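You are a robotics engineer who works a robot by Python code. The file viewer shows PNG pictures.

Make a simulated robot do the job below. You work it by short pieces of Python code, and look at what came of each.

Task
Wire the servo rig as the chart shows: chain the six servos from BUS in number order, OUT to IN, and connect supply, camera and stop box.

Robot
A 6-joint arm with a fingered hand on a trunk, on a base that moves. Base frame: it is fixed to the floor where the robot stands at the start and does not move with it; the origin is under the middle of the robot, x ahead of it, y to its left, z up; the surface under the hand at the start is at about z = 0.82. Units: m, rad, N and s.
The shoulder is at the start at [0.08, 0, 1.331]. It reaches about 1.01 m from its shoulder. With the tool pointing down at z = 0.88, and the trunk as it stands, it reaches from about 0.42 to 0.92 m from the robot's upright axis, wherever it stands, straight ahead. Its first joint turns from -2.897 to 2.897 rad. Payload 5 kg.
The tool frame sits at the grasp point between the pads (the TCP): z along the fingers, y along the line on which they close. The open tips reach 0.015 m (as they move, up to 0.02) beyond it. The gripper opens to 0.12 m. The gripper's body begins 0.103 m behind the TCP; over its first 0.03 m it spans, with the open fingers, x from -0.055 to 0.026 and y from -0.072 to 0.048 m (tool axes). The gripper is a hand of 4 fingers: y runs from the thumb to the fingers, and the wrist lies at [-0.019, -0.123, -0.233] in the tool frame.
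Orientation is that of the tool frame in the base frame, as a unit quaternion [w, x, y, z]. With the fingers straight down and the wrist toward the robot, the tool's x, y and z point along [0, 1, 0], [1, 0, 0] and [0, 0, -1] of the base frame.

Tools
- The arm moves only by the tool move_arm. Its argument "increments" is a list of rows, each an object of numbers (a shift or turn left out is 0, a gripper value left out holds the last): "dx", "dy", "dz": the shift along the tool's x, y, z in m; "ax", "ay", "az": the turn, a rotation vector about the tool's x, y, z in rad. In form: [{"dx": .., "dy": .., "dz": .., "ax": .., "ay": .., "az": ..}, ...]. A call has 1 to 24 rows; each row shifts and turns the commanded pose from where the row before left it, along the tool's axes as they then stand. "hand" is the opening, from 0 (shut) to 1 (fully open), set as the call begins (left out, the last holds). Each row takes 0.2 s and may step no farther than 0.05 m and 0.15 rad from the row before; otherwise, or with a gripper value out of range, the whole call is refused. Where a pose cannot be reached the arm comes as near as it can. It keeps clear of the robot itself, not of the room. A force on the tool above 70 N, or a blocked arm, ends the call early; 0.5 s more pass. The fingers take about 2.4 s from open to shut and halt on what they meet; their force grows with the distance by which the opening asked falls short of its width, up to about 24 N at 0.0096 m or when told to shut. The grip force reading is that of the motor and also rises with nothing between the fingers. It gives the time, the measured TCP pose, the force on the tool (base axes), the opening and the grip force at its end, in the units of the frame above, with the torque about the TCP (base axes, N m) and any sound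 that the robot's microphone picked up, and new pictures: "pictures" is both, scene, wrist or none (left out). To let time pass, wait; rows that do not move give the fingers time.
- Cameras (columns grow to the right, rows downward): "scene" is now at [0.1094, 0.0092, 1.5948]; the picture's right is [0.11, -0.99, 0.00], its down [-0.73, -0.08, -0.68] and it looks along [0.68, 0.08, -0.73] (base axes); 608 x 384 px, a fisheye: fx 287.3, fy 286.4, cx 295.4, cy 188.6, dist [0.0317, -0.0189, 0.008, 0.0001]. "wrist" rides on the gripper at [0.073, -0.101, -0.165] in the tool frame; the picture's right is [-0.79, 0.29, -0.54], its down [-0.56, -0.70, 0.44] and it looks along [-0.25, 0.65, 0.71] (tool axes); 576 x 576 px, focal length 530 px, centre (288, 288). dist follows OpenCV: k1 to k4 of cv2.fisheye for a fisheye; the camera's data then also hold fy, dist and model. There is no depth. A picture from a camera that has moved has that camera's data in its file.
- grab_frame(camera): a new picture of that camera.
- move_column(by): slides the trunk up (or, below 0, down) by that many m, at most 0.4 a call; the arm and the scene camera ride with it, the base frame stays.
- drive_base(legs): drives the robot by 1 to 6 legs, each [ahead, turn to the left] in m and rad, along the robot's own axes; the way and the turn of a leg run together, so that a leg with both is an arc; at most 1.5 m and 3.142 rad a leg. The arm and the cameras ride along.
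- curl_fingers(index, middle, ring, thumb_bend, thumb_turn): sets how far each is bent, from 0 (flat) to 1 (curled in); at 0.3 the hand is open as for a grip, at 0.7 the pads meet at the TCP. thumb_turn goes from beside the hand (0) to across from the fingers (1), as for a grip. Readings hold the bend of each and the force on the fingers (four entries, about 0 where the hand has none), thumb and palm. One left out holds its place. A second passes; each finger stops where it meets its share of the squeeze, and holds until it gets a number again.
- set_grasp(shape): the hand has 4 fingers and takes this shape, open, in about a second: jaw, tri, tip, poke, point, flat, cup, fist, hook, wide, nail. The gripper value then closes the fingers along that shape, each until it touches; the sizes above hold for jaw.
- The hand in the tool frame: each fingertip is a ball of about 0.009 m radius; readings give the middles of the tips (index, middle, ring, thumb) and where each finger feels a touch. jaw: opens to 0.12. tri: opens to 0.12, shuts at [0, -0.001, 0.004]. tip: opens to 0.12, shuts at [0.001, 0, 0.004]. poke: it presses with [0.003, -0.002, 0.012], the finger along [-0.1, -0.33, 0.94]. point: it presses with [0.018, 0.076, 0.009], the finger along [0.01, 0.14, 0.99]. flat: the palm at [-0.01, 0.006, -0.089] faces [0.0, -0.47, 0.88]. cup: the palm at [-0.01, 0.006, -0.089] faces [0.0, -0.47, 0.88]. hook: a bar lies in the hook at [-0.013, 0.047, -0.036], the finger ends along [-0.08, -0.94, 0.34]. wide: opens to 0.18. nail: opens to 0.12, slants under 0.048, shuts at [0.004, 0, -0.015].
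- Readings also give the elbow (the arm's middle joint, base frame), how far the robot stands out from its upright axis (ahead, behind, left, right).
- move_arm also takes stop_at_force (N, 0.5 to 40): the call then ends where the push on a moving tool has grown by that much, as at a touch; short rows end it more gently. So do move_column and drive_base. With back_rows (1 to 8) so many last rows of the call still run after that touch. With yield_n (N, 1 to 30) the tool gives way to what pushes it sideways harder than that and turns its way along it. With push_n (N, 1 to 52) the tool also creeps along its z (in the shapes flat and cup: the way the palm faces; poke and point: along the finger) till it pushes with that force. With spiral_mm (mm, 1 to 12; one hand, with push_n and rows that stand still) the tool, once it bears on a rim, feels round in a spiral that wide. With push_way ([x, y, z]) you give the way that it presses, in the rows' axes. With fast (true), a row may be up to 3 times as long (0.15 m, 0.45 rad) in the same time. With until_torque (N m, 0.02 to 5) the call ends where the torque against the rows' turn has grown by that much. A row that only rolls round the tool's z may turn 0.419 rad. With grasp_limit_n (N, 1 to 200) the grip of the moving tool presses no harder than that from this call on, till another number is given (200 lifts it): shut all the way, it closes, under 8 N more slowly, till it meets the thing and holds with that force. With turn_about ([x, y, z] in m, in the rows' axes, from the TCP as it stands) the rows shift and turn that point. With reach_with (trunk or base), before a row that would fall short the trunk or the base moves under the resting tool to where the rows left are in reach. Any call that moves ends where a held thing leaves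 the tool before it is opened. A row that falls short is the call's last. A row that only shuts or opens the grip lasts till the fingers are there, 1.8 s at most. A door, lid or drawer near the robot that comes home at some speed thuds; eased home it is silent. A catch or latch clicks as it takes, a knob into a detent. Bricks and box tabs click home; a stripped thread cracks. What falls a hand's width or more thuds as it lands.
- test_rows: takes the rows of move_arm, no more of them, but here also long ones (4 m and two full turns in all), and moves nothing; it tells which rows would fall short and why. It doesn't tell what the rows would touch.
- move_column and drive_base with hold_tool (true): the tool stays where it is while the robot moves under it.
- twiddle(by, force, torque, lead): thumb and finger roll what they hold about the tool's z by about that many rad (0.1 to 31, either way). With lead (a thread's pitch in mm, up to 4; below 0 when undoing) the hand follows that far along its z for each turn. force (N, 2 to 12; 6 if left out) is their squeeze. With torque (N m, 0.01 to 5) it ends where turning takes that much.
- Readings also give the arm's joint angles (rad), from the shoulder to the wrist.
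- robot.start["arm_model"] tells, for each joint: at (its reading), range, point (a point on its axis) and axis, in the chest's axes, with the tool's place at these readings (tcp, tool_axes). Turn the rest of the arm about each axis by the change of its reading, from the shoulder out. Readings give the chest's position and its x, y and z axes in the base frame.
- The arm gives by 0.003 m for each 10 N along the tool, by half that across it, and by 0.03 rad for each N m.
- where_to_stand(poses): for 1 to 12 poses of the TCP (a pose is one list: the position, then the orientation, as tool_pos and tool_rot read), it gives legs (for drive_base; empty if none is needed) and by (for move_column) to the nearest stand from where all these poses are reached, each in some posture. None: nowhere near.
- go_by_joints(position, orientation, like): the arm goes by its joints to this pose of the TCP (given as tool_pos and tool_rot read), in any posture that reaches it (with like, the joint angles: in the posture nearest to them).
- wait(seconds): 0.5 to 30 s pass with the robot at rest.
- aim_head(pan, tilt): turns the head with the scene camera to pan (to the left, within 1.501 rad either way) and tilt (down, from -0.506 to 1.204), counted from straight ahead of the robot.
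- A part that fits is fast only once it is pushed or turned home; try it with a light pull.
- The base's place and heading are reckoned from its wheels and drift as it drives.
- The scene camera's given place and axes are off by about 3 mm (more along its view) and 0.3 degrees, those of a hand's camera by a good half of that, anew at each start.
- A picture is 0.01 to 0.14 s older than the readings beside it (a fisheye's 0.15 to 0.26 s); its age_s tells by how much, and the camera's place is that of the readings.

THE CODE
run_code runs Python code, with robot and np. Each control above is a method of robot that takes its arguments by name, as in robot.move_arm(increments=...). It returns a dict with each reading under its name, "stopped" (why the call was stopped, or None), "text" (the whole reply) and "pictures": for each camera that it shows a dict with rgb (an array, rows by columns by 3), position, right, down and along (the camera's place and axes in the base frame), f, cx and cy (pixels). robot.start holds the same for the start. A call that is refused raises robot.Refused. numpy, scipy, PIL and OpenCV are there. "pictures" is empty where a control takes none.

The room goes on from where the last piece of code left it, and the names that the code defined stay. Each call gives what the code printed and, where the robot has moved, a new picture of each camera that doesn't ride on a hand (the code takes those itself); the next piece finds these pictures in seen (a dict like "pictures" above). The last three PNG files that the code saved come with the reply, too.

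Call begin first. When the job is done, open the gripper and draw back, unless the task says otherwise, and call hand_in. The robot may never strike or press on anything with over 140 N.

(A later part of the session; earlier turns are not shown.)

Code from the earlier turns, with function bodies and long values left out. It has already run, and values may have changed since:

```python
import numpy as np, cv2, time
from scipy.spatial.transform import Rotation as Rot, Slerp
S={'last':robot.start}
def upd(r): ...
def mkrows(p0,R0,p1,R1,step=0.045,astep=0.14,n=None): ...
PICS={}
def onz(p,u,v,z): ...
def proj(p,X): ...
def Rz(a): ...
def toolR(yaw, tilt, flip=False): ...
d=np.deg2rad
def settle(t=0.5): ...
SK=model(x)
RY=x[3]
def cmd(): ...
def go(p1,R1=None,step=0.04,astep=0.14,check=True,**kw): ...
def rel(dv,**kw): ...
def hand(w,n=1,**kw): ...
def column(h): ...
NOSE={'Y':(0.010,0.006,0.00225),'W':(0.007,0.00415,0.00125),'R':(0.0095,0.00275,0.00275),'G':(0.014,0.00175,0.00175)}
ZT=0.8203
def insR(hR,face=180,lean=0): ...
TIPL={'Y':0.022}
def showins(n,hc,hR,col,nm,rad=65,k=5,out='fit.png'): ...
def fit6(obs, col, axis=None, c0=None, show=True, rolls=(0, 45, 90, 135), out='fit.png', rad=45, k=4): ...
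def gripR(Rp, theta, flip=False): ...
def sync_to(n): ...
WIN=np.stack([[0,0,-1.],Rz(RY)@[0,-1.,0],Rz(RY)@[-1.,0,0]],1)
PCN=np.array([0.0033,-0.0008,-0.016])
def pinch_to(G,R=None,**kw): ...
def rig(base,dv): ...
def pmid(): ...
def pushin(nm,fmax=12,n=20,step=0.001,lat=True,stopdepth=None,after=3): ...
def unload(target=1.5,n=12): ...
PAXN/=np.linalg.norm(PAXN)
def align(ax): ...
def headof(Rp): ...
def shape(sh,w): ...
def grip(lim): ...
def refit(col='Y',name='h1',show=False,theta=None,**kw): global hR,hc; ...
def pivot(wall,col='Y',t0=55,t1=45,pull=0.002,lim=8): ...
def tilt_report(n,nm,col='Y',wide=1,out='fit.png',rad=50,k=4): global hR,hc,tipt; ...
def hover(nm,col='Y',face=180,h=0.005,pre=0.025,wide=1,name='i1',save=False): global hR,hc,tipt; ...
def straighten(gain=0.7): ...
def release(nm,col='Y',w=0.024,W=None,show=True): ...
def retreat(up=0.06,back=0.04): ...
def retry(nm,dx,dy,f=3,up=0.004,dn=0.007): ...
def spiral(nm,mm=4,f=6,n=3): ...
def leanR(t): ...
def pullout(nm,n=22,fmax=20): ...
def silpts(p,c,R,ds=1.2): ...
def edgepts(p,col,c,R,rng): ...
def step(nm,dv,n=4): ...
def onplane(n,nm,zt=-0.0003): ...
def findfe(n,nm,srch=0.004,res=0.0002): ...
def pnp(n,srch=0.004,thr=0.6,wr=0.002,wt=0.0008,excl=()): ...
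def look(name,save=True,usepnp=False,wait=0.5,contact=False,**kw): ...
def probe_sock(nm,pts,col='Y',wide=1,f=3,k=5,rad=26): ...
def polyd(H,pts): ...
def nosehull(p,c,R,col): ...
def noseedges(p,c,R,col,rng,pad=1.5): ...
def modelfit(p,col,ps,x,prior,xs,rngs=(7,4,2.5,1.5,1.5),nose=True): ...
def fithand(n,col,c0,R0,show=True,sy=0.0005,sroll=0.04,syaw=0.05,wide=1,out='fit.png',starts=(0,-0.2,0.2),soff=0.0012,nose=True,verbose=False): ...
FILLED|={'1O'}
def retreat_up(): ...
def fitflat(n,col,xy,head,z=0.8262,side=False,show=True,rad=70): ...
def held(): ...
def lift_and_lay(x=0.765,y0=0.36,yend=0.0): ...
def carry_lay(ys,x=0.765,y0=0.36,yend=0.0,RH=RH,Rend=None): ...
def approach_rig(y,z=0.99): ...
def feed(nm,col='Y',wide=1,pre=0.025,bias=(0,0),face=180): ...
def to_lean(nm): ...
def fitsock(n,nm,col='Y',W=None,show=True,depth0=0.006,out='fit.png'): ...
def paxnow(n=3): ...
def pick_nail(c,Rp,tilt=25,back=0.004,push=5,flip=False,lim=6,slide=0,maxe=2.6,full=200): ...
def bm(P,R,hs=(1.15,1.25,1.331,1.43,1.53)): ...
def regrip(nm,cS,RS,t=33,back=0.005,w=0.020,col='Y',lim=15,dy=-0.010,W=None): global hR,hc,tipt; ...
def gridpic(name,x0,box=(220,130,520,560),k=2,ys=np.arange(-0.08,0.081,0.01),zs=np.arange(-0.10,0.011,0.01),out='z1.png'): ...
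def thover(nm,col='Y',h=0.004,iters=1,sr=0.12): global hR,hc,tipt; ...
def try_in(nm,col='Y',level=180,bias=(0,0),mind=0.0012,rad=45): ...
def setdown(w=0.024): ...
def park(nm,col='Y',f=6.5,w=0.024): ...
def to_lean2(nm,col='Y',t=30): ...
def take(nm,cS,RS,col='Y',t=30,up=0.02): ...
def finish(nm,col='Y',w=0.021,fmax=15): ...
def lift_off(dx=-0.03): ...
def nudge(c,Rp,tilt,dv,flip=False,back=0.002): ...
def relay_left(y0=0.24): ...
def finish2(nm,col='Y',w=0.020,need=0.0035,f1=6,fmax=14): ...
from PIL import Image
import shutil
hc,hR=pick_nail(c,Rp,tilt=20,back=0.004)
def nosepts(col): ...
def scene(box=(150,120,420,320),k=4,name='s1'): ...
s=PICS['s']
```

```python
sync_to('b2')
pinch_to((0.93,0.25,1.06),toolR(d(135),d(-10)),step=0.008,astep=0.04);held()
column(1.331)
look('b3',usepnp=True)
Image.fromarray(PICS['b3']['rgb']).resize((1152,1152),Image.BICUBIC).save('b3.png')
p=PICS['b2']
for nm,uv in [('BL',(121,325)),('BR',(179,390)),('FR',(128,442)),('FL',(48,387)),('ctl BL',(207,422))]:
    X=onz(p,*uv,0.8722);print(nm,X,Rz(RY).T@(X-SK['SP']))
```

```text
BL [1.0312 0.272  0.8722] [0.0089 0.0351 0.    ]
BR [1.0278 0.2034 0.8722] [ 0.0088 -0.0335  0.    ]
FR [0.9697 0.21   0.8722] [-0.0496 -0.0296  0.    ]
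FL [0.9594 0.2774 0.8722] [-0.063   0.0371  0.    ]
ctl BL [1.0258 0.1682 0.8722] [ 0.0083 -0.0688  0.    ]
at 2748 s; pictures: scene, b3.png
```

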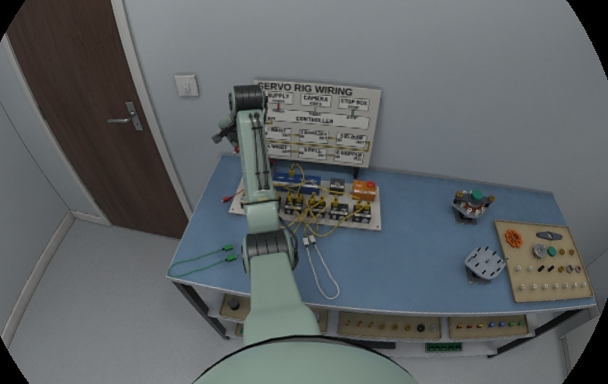

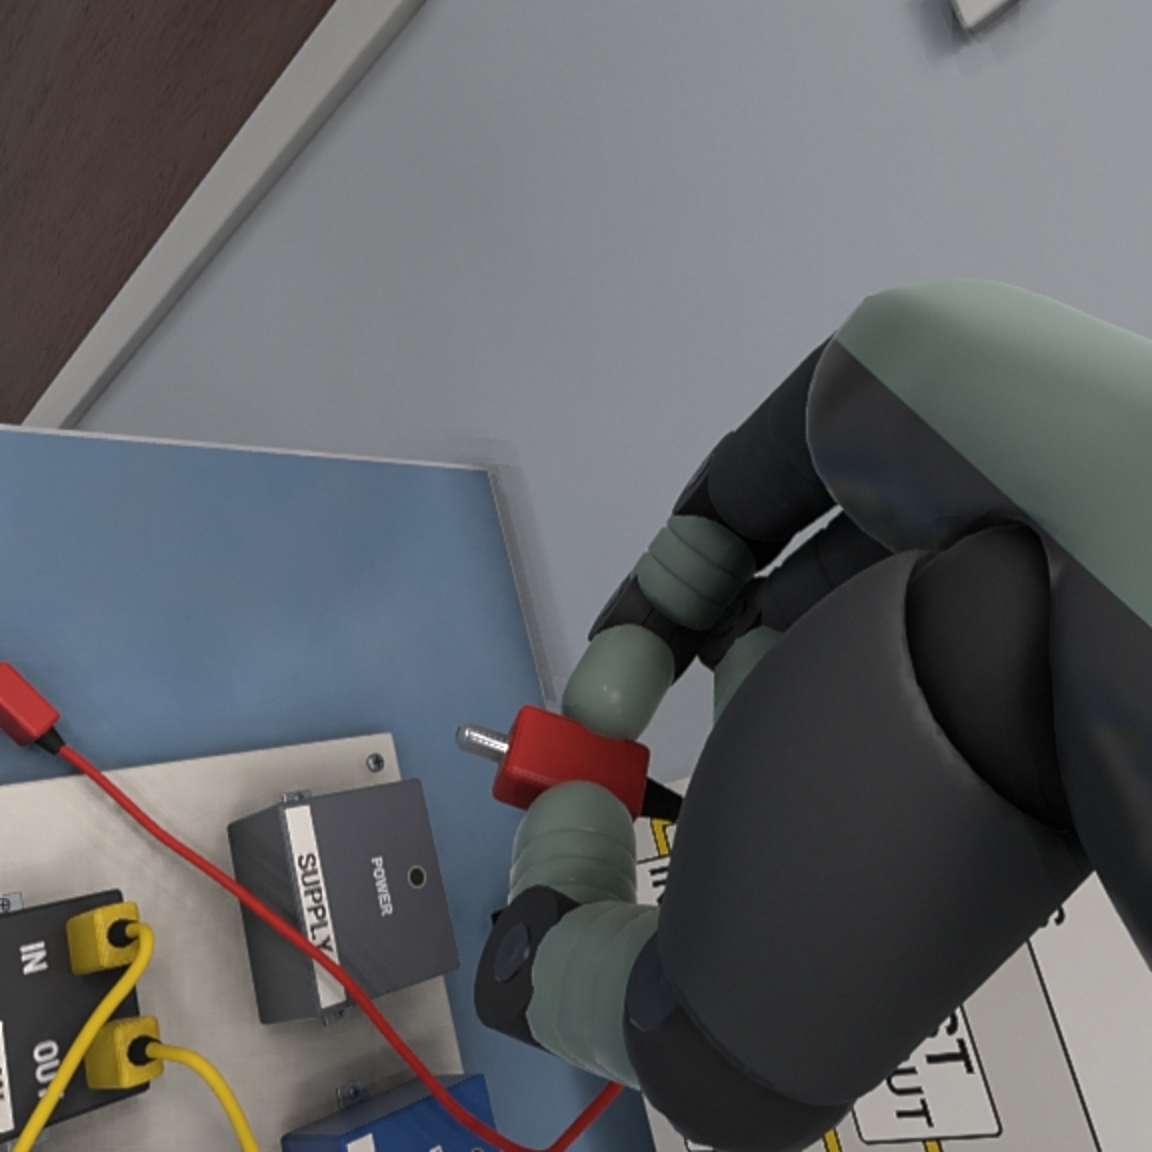

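```python
def theta(): return np.rad2deg(np.arctan2(hR[0,0],hR[2,0]))
def Ctool(col,dl):
    pm=S['pc'];r=NOSE[col][2];C0=hc+hR[:,0]*(TIPL[col]-r);ax=S['pax']/np.linalg.norm(S['pax'])
    return pm+Rot.from_rotvec(ax*d(dl)).as_matrix()@(C0-pm)
def piv_pose(wall,yaw,t,col,gap=0.008,up=0.03,dl=0,deep=0.004):
    n=Rz(RY+d(yaw))[:,0];R=toolR(RY+d(yaw),d(t),True)@align(PAXN)
    return wall+n*(NOSE[col][2]+gap)+[0,0,up-deep]-R@Ctool(col,dl),R
def pivot2(wall,yaw,t,col,thf,lim=8,pull=0.0012,deep=0.004,gap=0.005,rise=0.0):
    P,R=piv_pose(wall,yaw,t,col,gap=gap,up=0,deep=deep);r=go(P,R,step=0.003,stop_at_force=3)
    if r['stopped']: print('descent stopped',r.get('touch'));return False
    grip(lim);D=thf-theta();log=[]
    go(*piv_pose(wall,yaw,t,col,gap=0,up=0,deep=deep),step=0.0015,free=False)
    for k,dl in enumerate(np.linspace(0,D,int(abs(D)/5)+2)[1:]):
        P,R=piv_pose(wall,yaw,t,col,gap=-pull,up=rise*dl/D,dl=dl,deep=deep);p0,R0=cmd()
        r=upd(robot.move_arm(increments=mkrows(p0,R0,P,R,0.0012)+[{}]*2));S['cmd']=(P,R);log.append('%.0f:%s'%(dl,np.round(r['mean force'],1)))
        if np.linalg.norm(r['mean force'])>6 or r['finger forces'][0]<1: print('high force or lost');break
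    print(' '.join(log),r['finger forces'])
    n=Rz(RY+d(yaw))[:,0];rel(n*0.006,step=0.002);grip(200);rel([0,0,0.03],step=0.008)
    refit(col,theta=thf+3,show=True);return True
sync_to('b3');refit('R')
WSB=rig(SK['SP'],[0.009,0.018,0])
go(*piv_pose(WSB,0,25,'R',gap=-0.03,up=0.10),step=0.012,astep=0.05);held()
go(*piv_pose(WSB,0,40,'R',gap=0.005,up=0.025),step=0.008,astep=0.04,stop_at_force=4);held()
refit('R',show=True)
Image.fromarray(PICS['h1']['rgb']).resize((1152,1152),Image.BICUBIC).save('h1.png')
```

```text
hand fit inl 131 / 170 theta 72.3 roll,yaw 0.005 0.008 pinch in plug [-3.5  0.4  3.6]
hand fit inl 114 / 160 theta 67.8 roll,yaw -0.009 0.017 pinch in plug [-3.   0.3  4. ]
at 2756 s; pictures: scene, fit.png, h1.png
```

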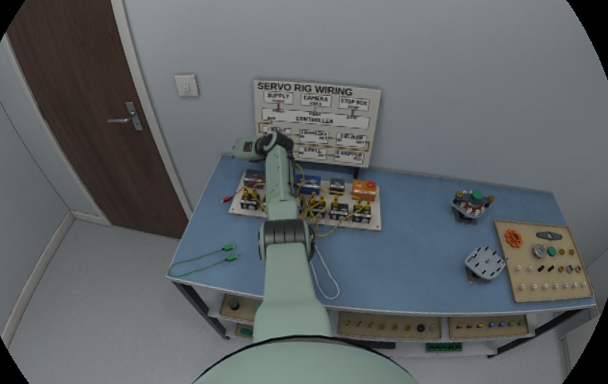

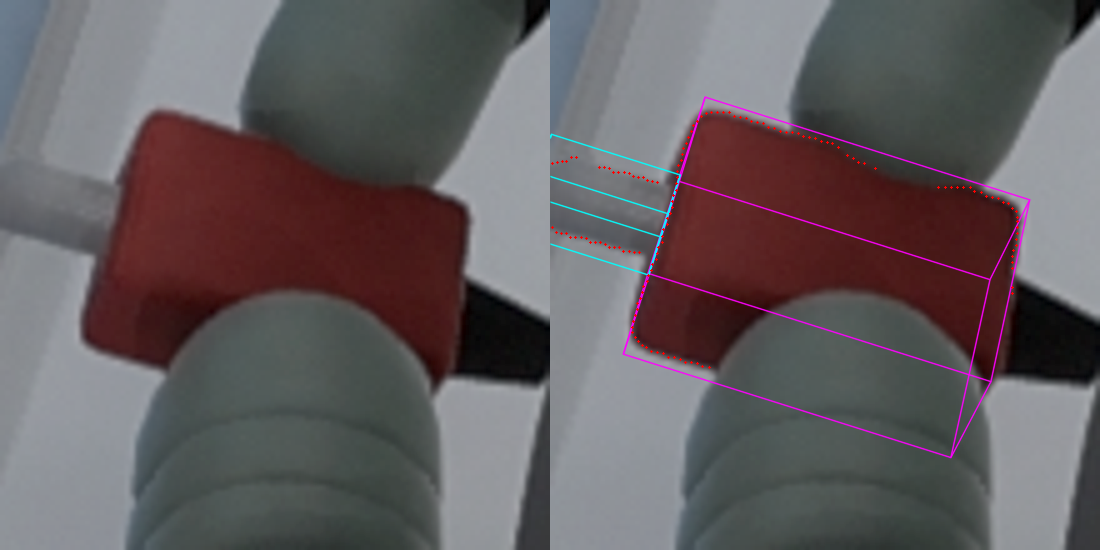

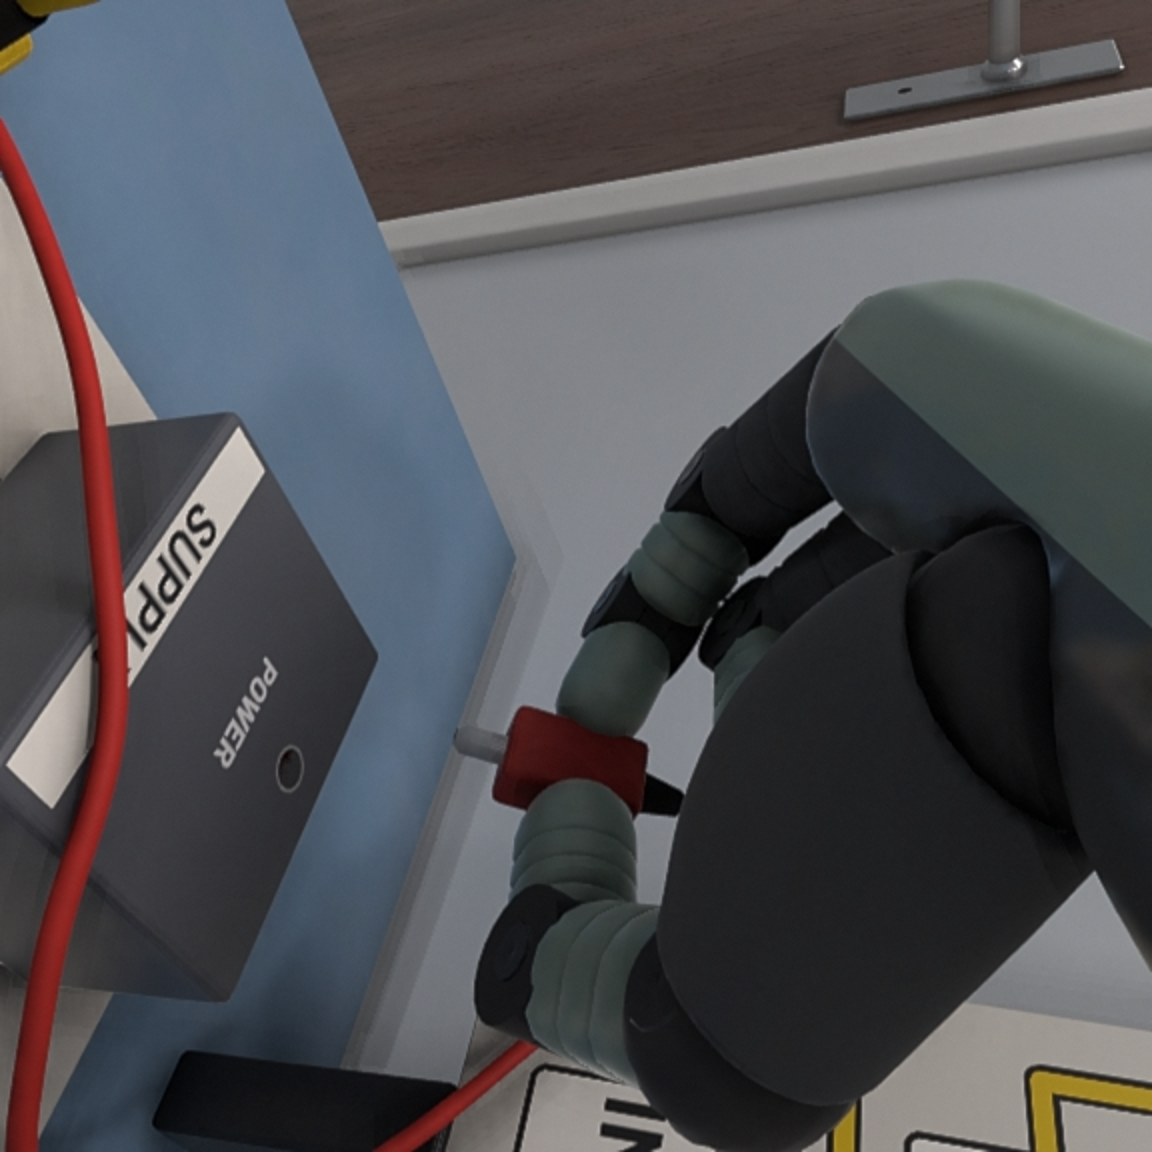

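```python
p=PICS['h1']
for nm,uv in [('BL',(377,657)),('BR',(228,1000)),('SP',(289,769))]:
    X=onz(p,uv[0]/2,uv[1]/2,0.8722);print(nm,X,Rz(RY).T@(X-SK['SP']))
off=hR.T@(pmid()-hc);hR=gripR(np.eye(3),d(70.5)).T;hc=pmid()-hR@off
pivot2(WSB,0,40,'R',38,pull=0.001)
Image.fromarray(PICS['h1']['rgb']).resize((1152,1152),Image.BICUBIC).save('h1.png')
```

```text
BL [1.0316 0.2693 0.8722] [0.0095 0.0324 0.    ]
BR [1.0285 0.2022 0.8722] [ 0.0095 -0.0347  0.    ]
SP [1.0205 0.2371 0.8722] [-0.0002 -0.0002  0.    ]
-5:[ 0.5 -0.1 -0. ] -9:[0.9 0.1 0.1] -14:[ 0.7  0.2 -0.2] -19:[ 0.3  0.1 -0.2] -23:[0.9 0.2 0.3] -28:[ 1.2 -0.3 -0.2] -32:[0.4 0.1 0.3] [2.2, 0.0, 0.0, 0.1, 2.2, 0.1]
pnp 2 0.1 [ 0.   0.2 -0.1 -0.   0.1 -0.2]
hand fit inl 113 / 129 theta 36.2 roll,yaw -0.003 -0.012 pinch in plug [-1.7 -0.5  5.5]
at 2771 s; pictures: scene, fit.png, h1.png
```

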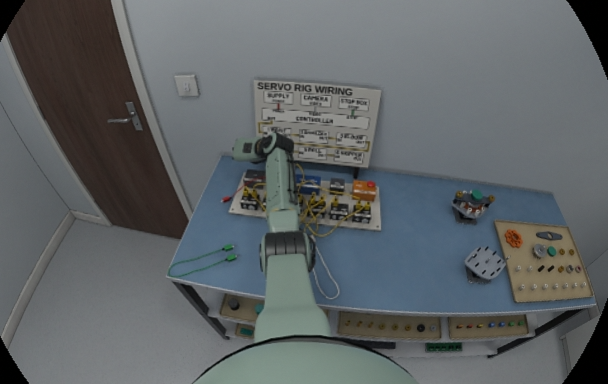

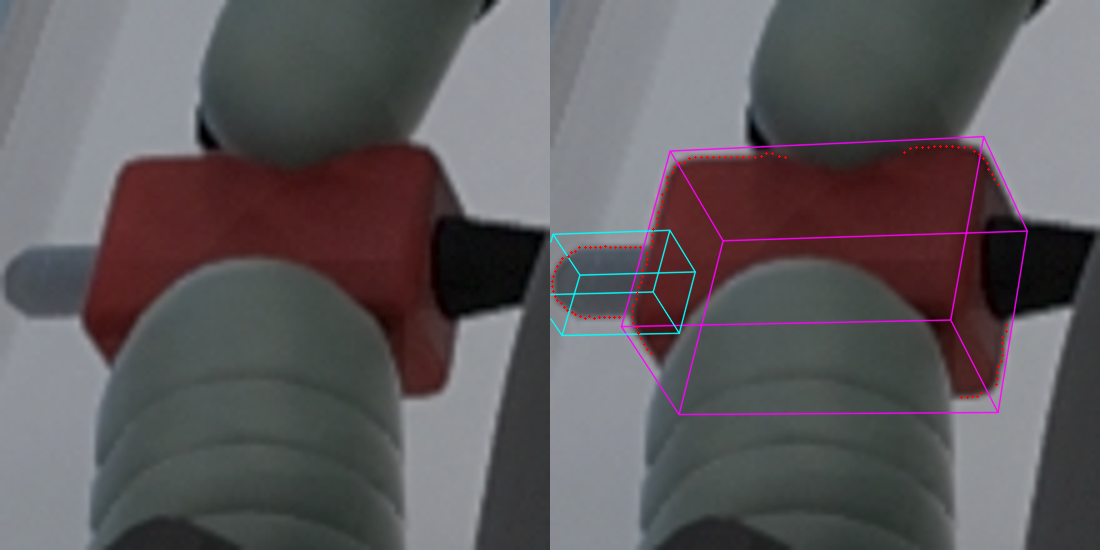

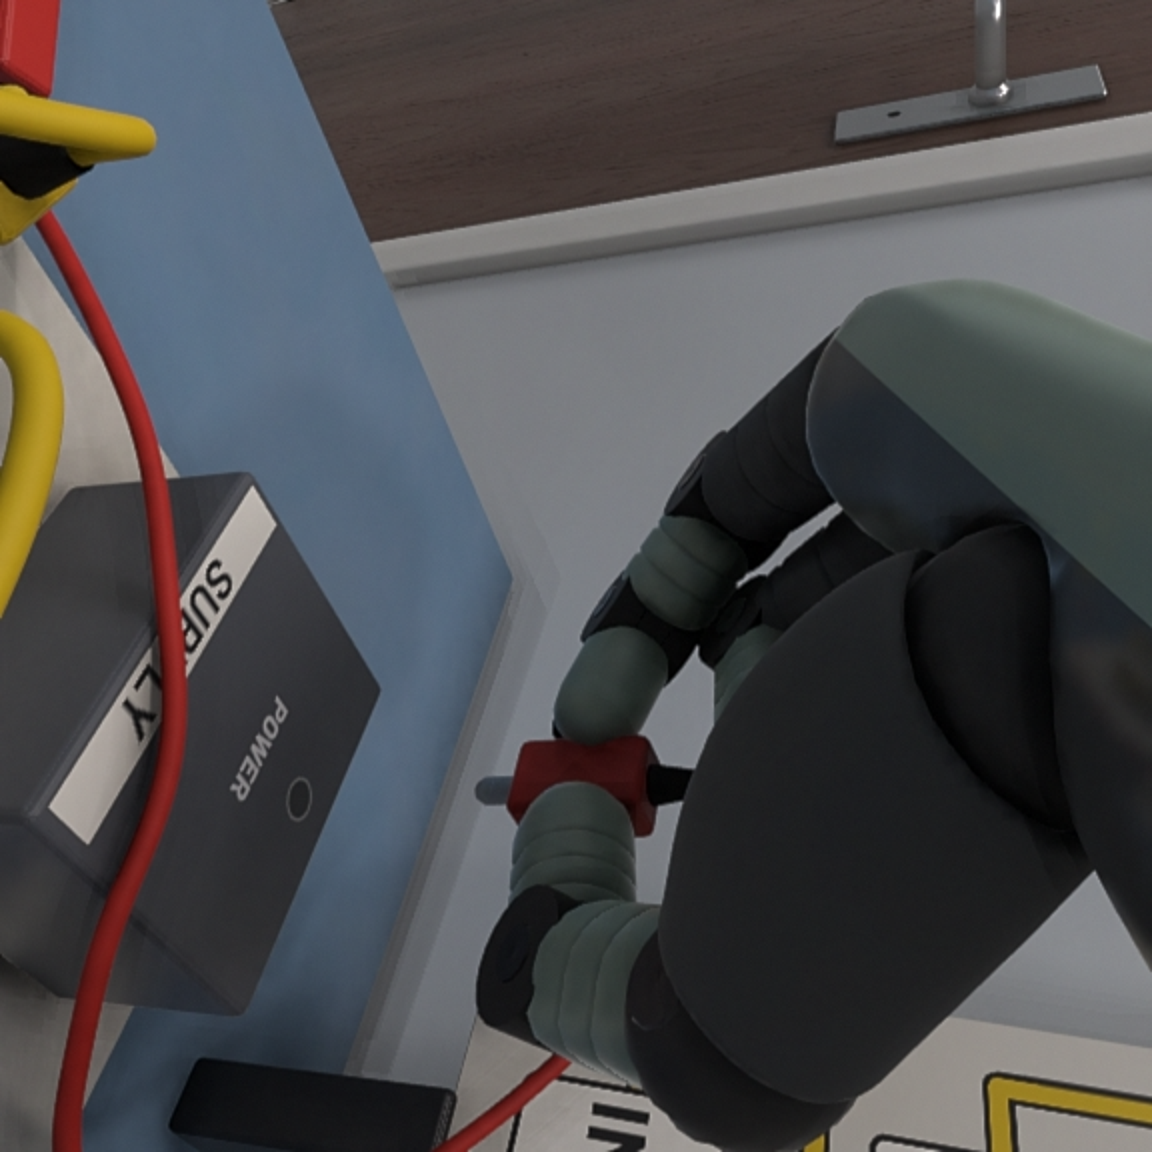

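```python
r=settle();print(r['finger forces'],r['touch'],r['gripper_width'],pmid())
tipt=hc+hR[:,0]*TIPL['R']
Ri=insR(hR,150);go(rig(SK['SP'],[-0.01,-0.03,0.06])-Ri@tipt,Ri,step=0.01,astep=0.05);held()
Ri=insR(hR,135);r=go(rig(SK['CP'],[0,0,0.055])-Ri@tipt,Ri,step=0.008,astep=0.04,stop_at_force=4);held()
r=go(rig(SK['CP'],[0,0,0.02])-Ri@tipt,Ri,step=0.004,stop_at_force=3);held()
refit('R');showins('h1',hc,hR,'R','CP',rad=70,k=4)
Image.fromarray(PICS['h1']['rgb']).resize((1152,1152),Image.BICUBIC).save('h1.png')
```

```text
[9.3, 0.1, 0.1, 0.0, 9.3, 0.0] [[0.0037, 0.0061, -0.0136], None, None, [0.0046, -0.0102, -0.013]] 0.007 [ 0.0044 -0.0022 -0.014 ]
hand fit inl 85 / 110 theta 36.4 roll,yaw 0.005 -0.018 pinch in plug [-2.  -0.4  5.6]
tip-socket (rig frame, mm) [ 1.16 -0.44 20.46] axis [-0.004  0.001 -1.   ] wide [-0.712 -0.702  0.003]
at 2780 s; pictures: scene, fit.png, h1.png
```

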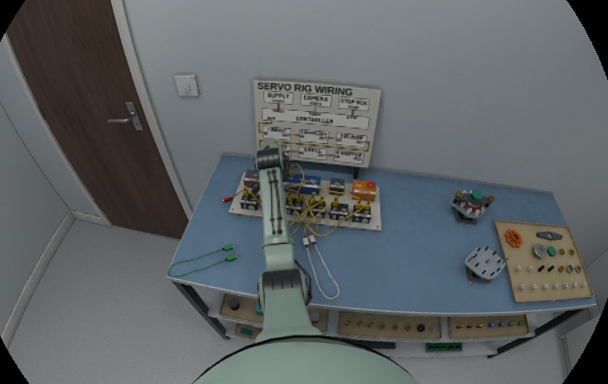

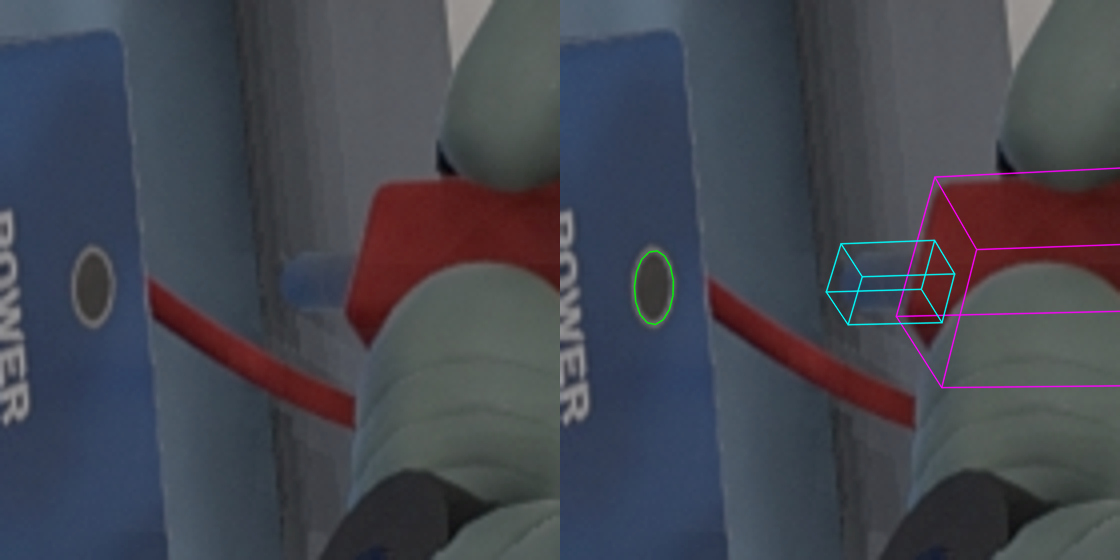

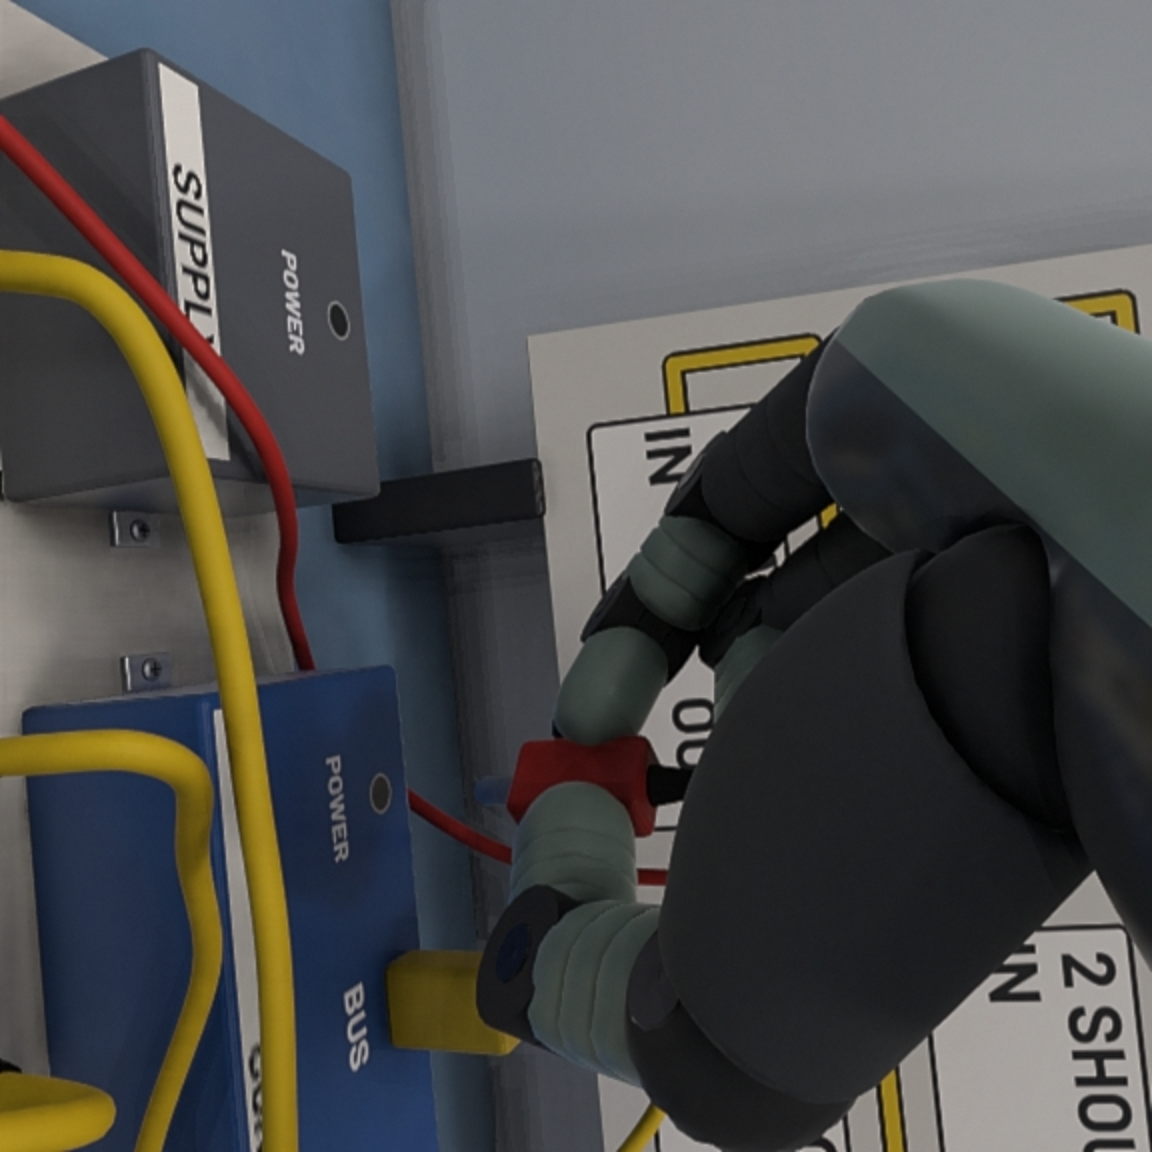

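```python
hover('CP','R',face=135,h=0.004,pre=0.015)
ok=try_in('CP','R',level=135);print(ok)
Image.fromarray(PICS['i2']['rgb']).resize((1152,1152),Image.BICUBIC).save('h1.png')
```

```text
pnp 2 0.07 [-0.3  0.1  0.  -0.  -0.4 -0.4]
hand fit inl 104 / 121 theta 36.0 roll,yaw -0.004 -0.011 pinch in plug [-1.8 -0.4  5.4]
tip-socket (rig frame, mm) [-0.57 -0.    3.85] axis [ 0.009 -0.    -1.   ] wide [-0.7   -0.714 -0.006]
t 2786.0 pos [1.0215, 0.1405, 0.8834] F [0.0, 1.4, 0.4] M [0.0, -0.01, 0.0] w 0.0053 ff [23.0, 0.0, 0.0, 0.1, 22.8, 0.0] stopped stopped in row 15: the force on the tool changed by as much as was asked; the commanded pose now lies on the row's line, as far along as the tool got
tip [-1.7  1.  -4.8] F [0.0, 1.4, 0.4] None ff [23.0, 0.0, 0.0, 0.1, 22.8, 0.0] w 0.0053 stop True
pnp 2 0.09 [-0.3  0.2 -0.   0.  -0.5 -0.4]
tip-socket (rig frame, mm) [-1.01  0.8  -2.88] axis [-0.001 -0.    -1.   ] wide [-0.711 -0.704  0.001]
[-0.13, 0.2, 0.72]
True
at 2787 s; pictures: scene, z1.png, h1.png
```

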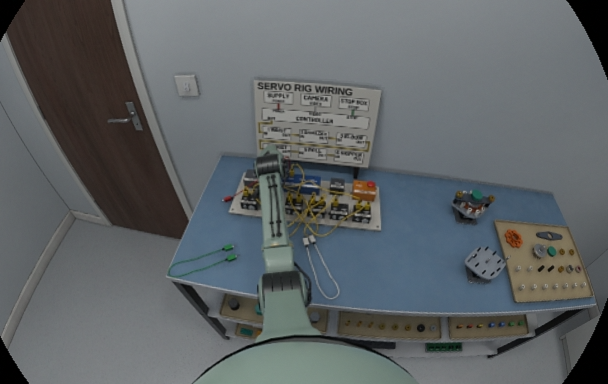

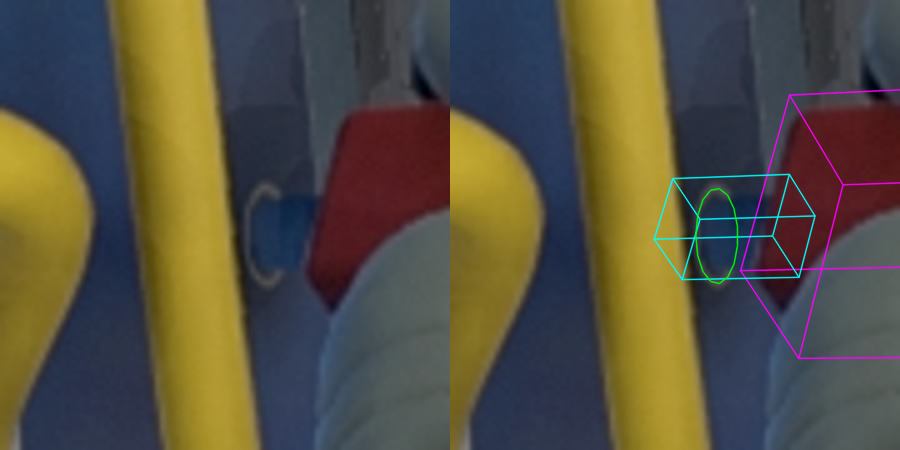

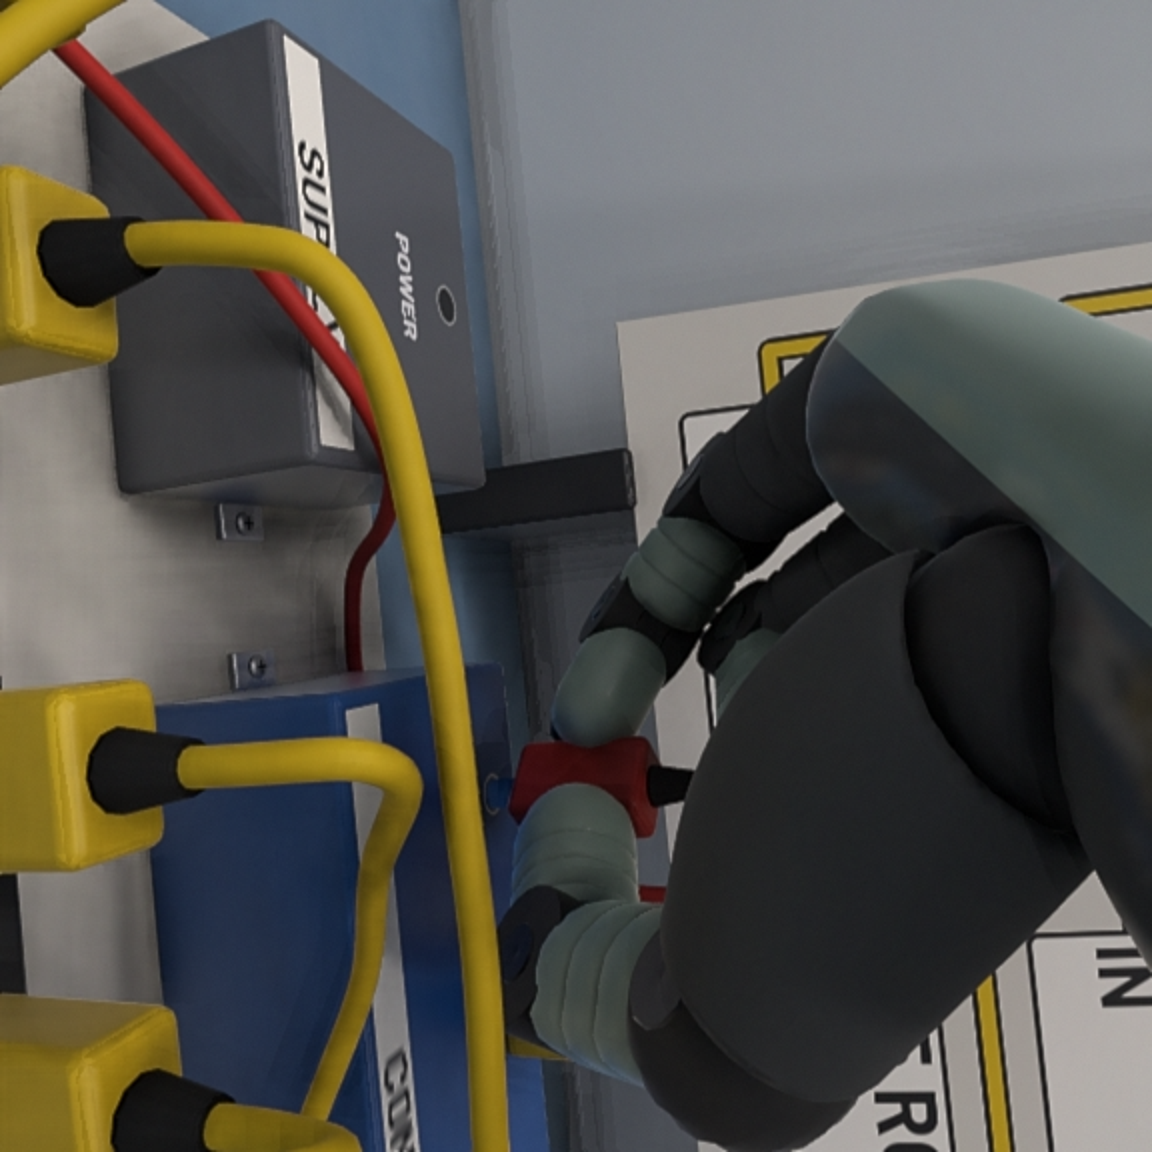

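```python
ok=pushin('CP',fmax=13,n=16,after=4)
look('p1',usepnp=True,save=False,contact=True,excl=('CP',))
c,R,dep=fitsock('p1','CP','R',W=Rz(d(-45))@WIN)
```

```text
-2.9:(-0.8 0.8 2.0) | -3.2:(-1.2 1.7 1.2) | -3.3:(-0.5 1.0 3.5) | -4.3:(-0.5 0.1 4.5) | -4.8:(-0.9 0.3 5.3) | -3.7:(-2.4 1.2 5.9) | -4.0:(-1.4 0.2 7.0) | -4.1:(-1.1 0.3 6.9) | -5.7:(-0.9 0.9 8.2) | -6.1:(-1.3 0.1 9.3) | -6.2:(0.4 0.0 9.5) | -8.7:(-0.6 0.6 7.0)heard: snap | -10.0:(-1.2 -0.0 7.3) | -10.0:(-1.8 -0.2 8.2) | -10.1:(0.4 -0.5 9.1) | -10.2:(0.4 0.1 10.7)
ff [25.5, 0.0, 0.0, 0.0, 25.6, 0.1] stopped None snap True
pnp: none
in socket CP depth mm 9.5 axis [-0.007 -0.056 -0.998] inl 39 59
at 2802 s; pictures: scene, fit.png
```

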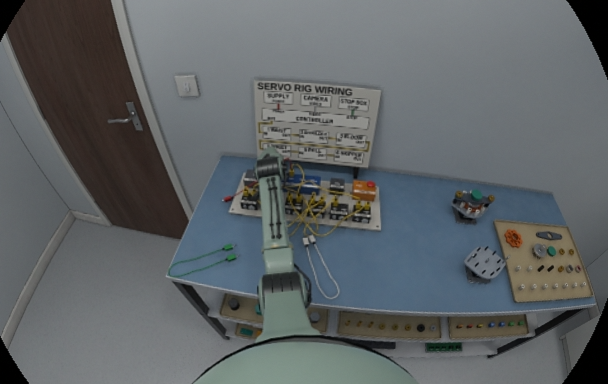

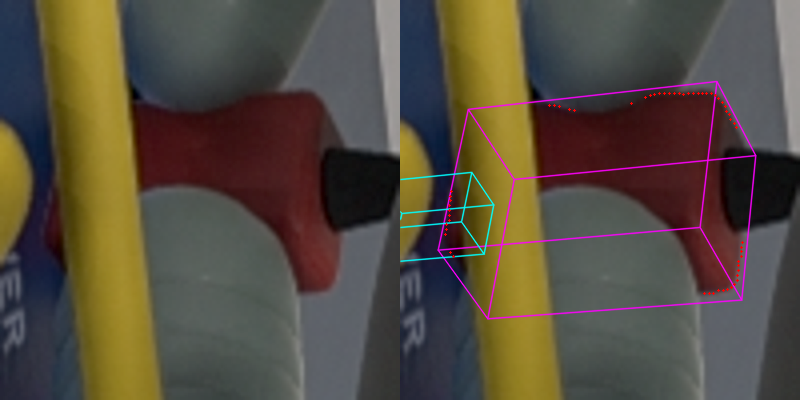

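```python
FILLED.add('CP')
unload();hand(0.024,4)
R=cmd()[1]
r=rel(-0.012*R[:,2]+[0,0,0.006],step=0.003,stop_at_force=3)
r=rel(-0.02*R[:,2]+[0,0,0.02],step=0.005,stop_at_force=3)
look('r1',usepnp=True,save=False);sync_to('r1');fitsock('r1','CP','R',W=Rz(d(-45))@WIN,depth0=0.009)
r=rel([-0.03,0.03,0.06],step=0.008,stop_at_force=3)
S['pc']=PCN.copy()
pinch_to([0.91,0.30,1.0],toolR(d(135),d(0)),step=0.012,astep=0.06)
pinch_to([0.93,0.30,0.96],toolR(d(135),d(8)),step=0.012,astep=0.06)
look('a1',usepnp=True)
Image.fromarray(PICS['a1']['rgb']).resize((1152,1152),Image.BICUBIC).save('a1.png')
```

```text
t 2802.8 pos [1.0221, 0.1404, 0.878] F [-0.3, 0.1, 8.0] M [0.09, 0.04, -0.01] w 0.0052 ff [25.2, 0.0, 0.0, 0.0, 25.0, 0.1] stopped None
t 2803.7 pos [1.0222, 0.1404, 0.8781] F [-2.0, -1.0, 4.6] M [0.08, 0.01, -0.02] w 0.0048 ff [24.2, 0.0, 0.0, 0.0, 25.6, 0.0] stopped None
in socket CP depth mm 9.5 axis [-0.057  0.025 -0.998] inl 129 142
pnp: none
at 2819 s; pictures: scene, fit.png, a1.png
```

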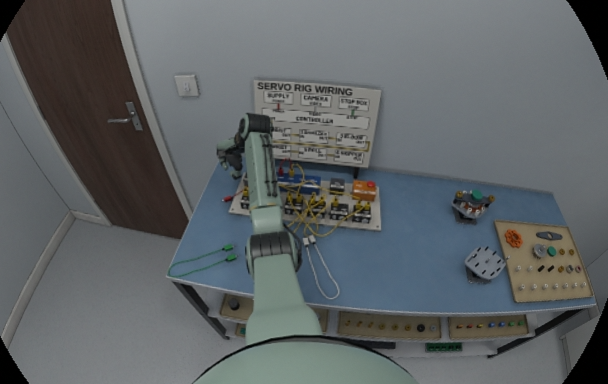

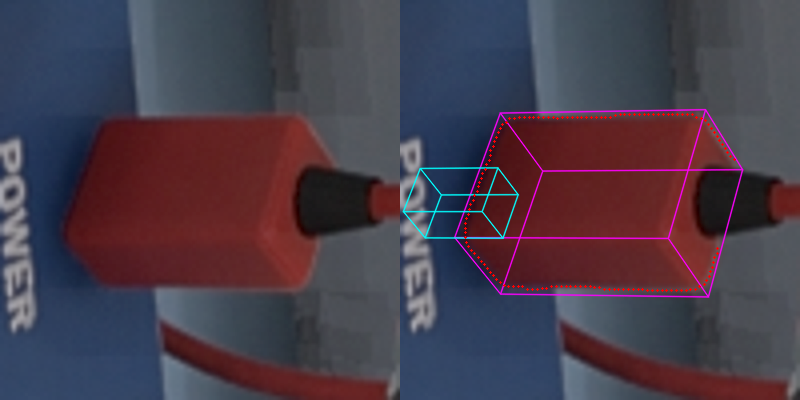

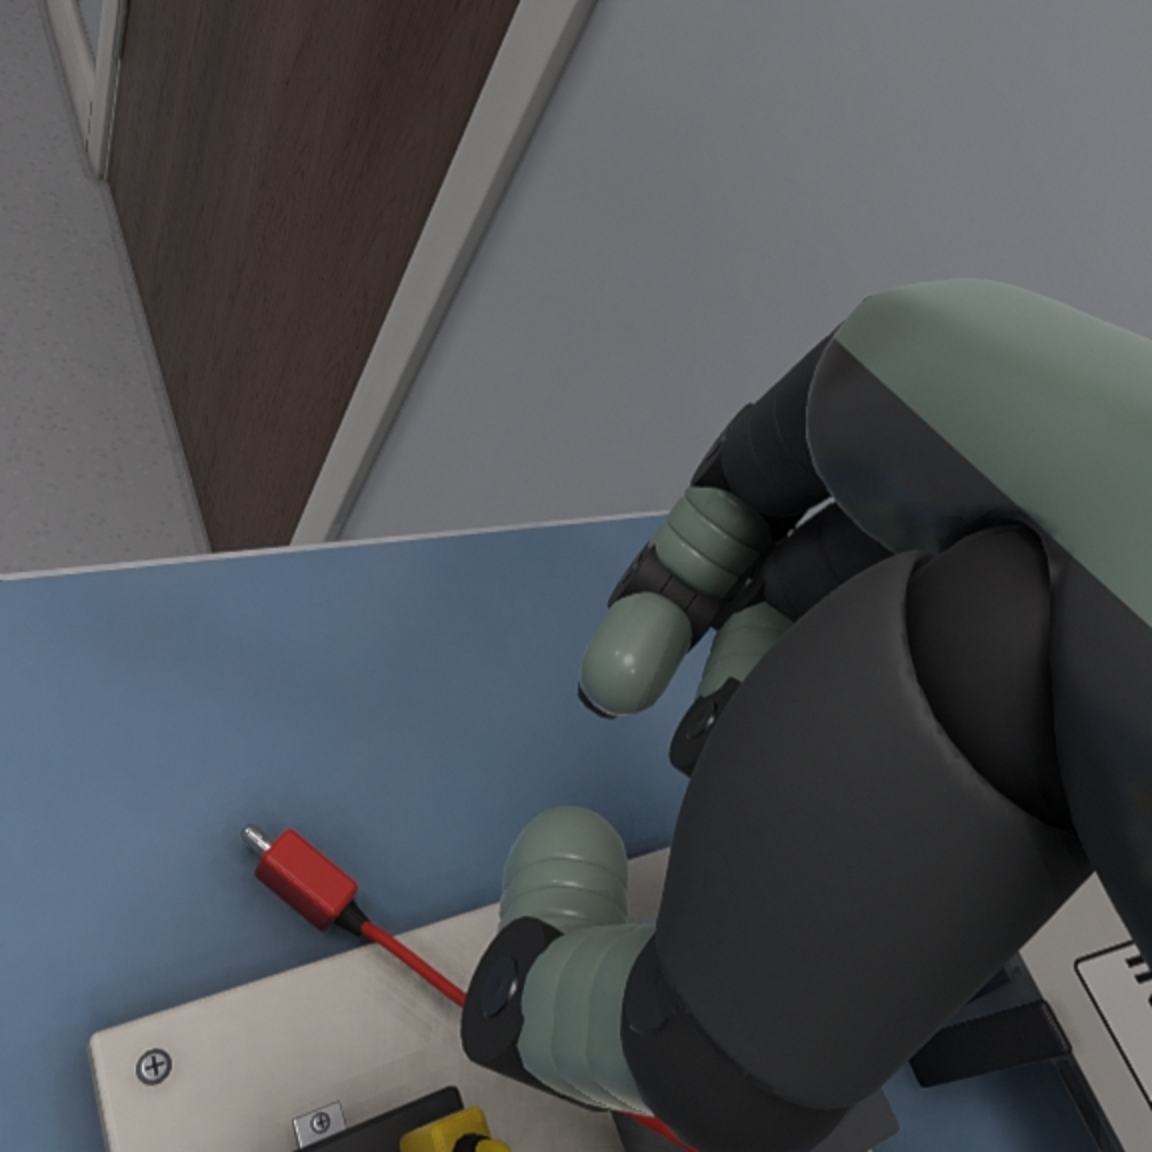

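```python
p=PICS['a1'];sync_to('a1')
c0=onz(p,306/2,880/2,0.8262);print(c0)
c,Rp,_=fitflat('a1','R',c0,d(130));shutil.copy('fit.png','f1.png')
print('plate edge',onz(p,90/2,1036/2,0.829),onz(p,500/2,903/2,0.829))
pinch_to([0.90,0.30,0.93],toolR(d(100),d(8)),step=0.012,astep=0.06)
look('a2',usepnp=True)
c6,R6=fit6([('a1',*proj(PICS['a1'],c)[0]),('a2',*proj(PICS['a2'],c)[0])],'R',axis=Rp[:,0],c0=c,rolls=(0,90))
Image.fromarray(PICS['a2']['rgb']).resize((1152,1152),Image.BICUBIC).save('a2.png')
```

```text
[0.9162 0.3252 0.8262]
flat [0.9168 0.3259 0.8262] 124.1 inl 52 100
plate edge [0.8557 0.3054 0.829 ] [0.967  0.3004 0.829 ]
pnp: none
fit6 c [0.9142 0.3239 0.8329] head 120.0 pitch -3.8 roll 87.4 costs [61, 139]
at 2822 s; pictures: scene, f1.png, fit.png, a2.png
```

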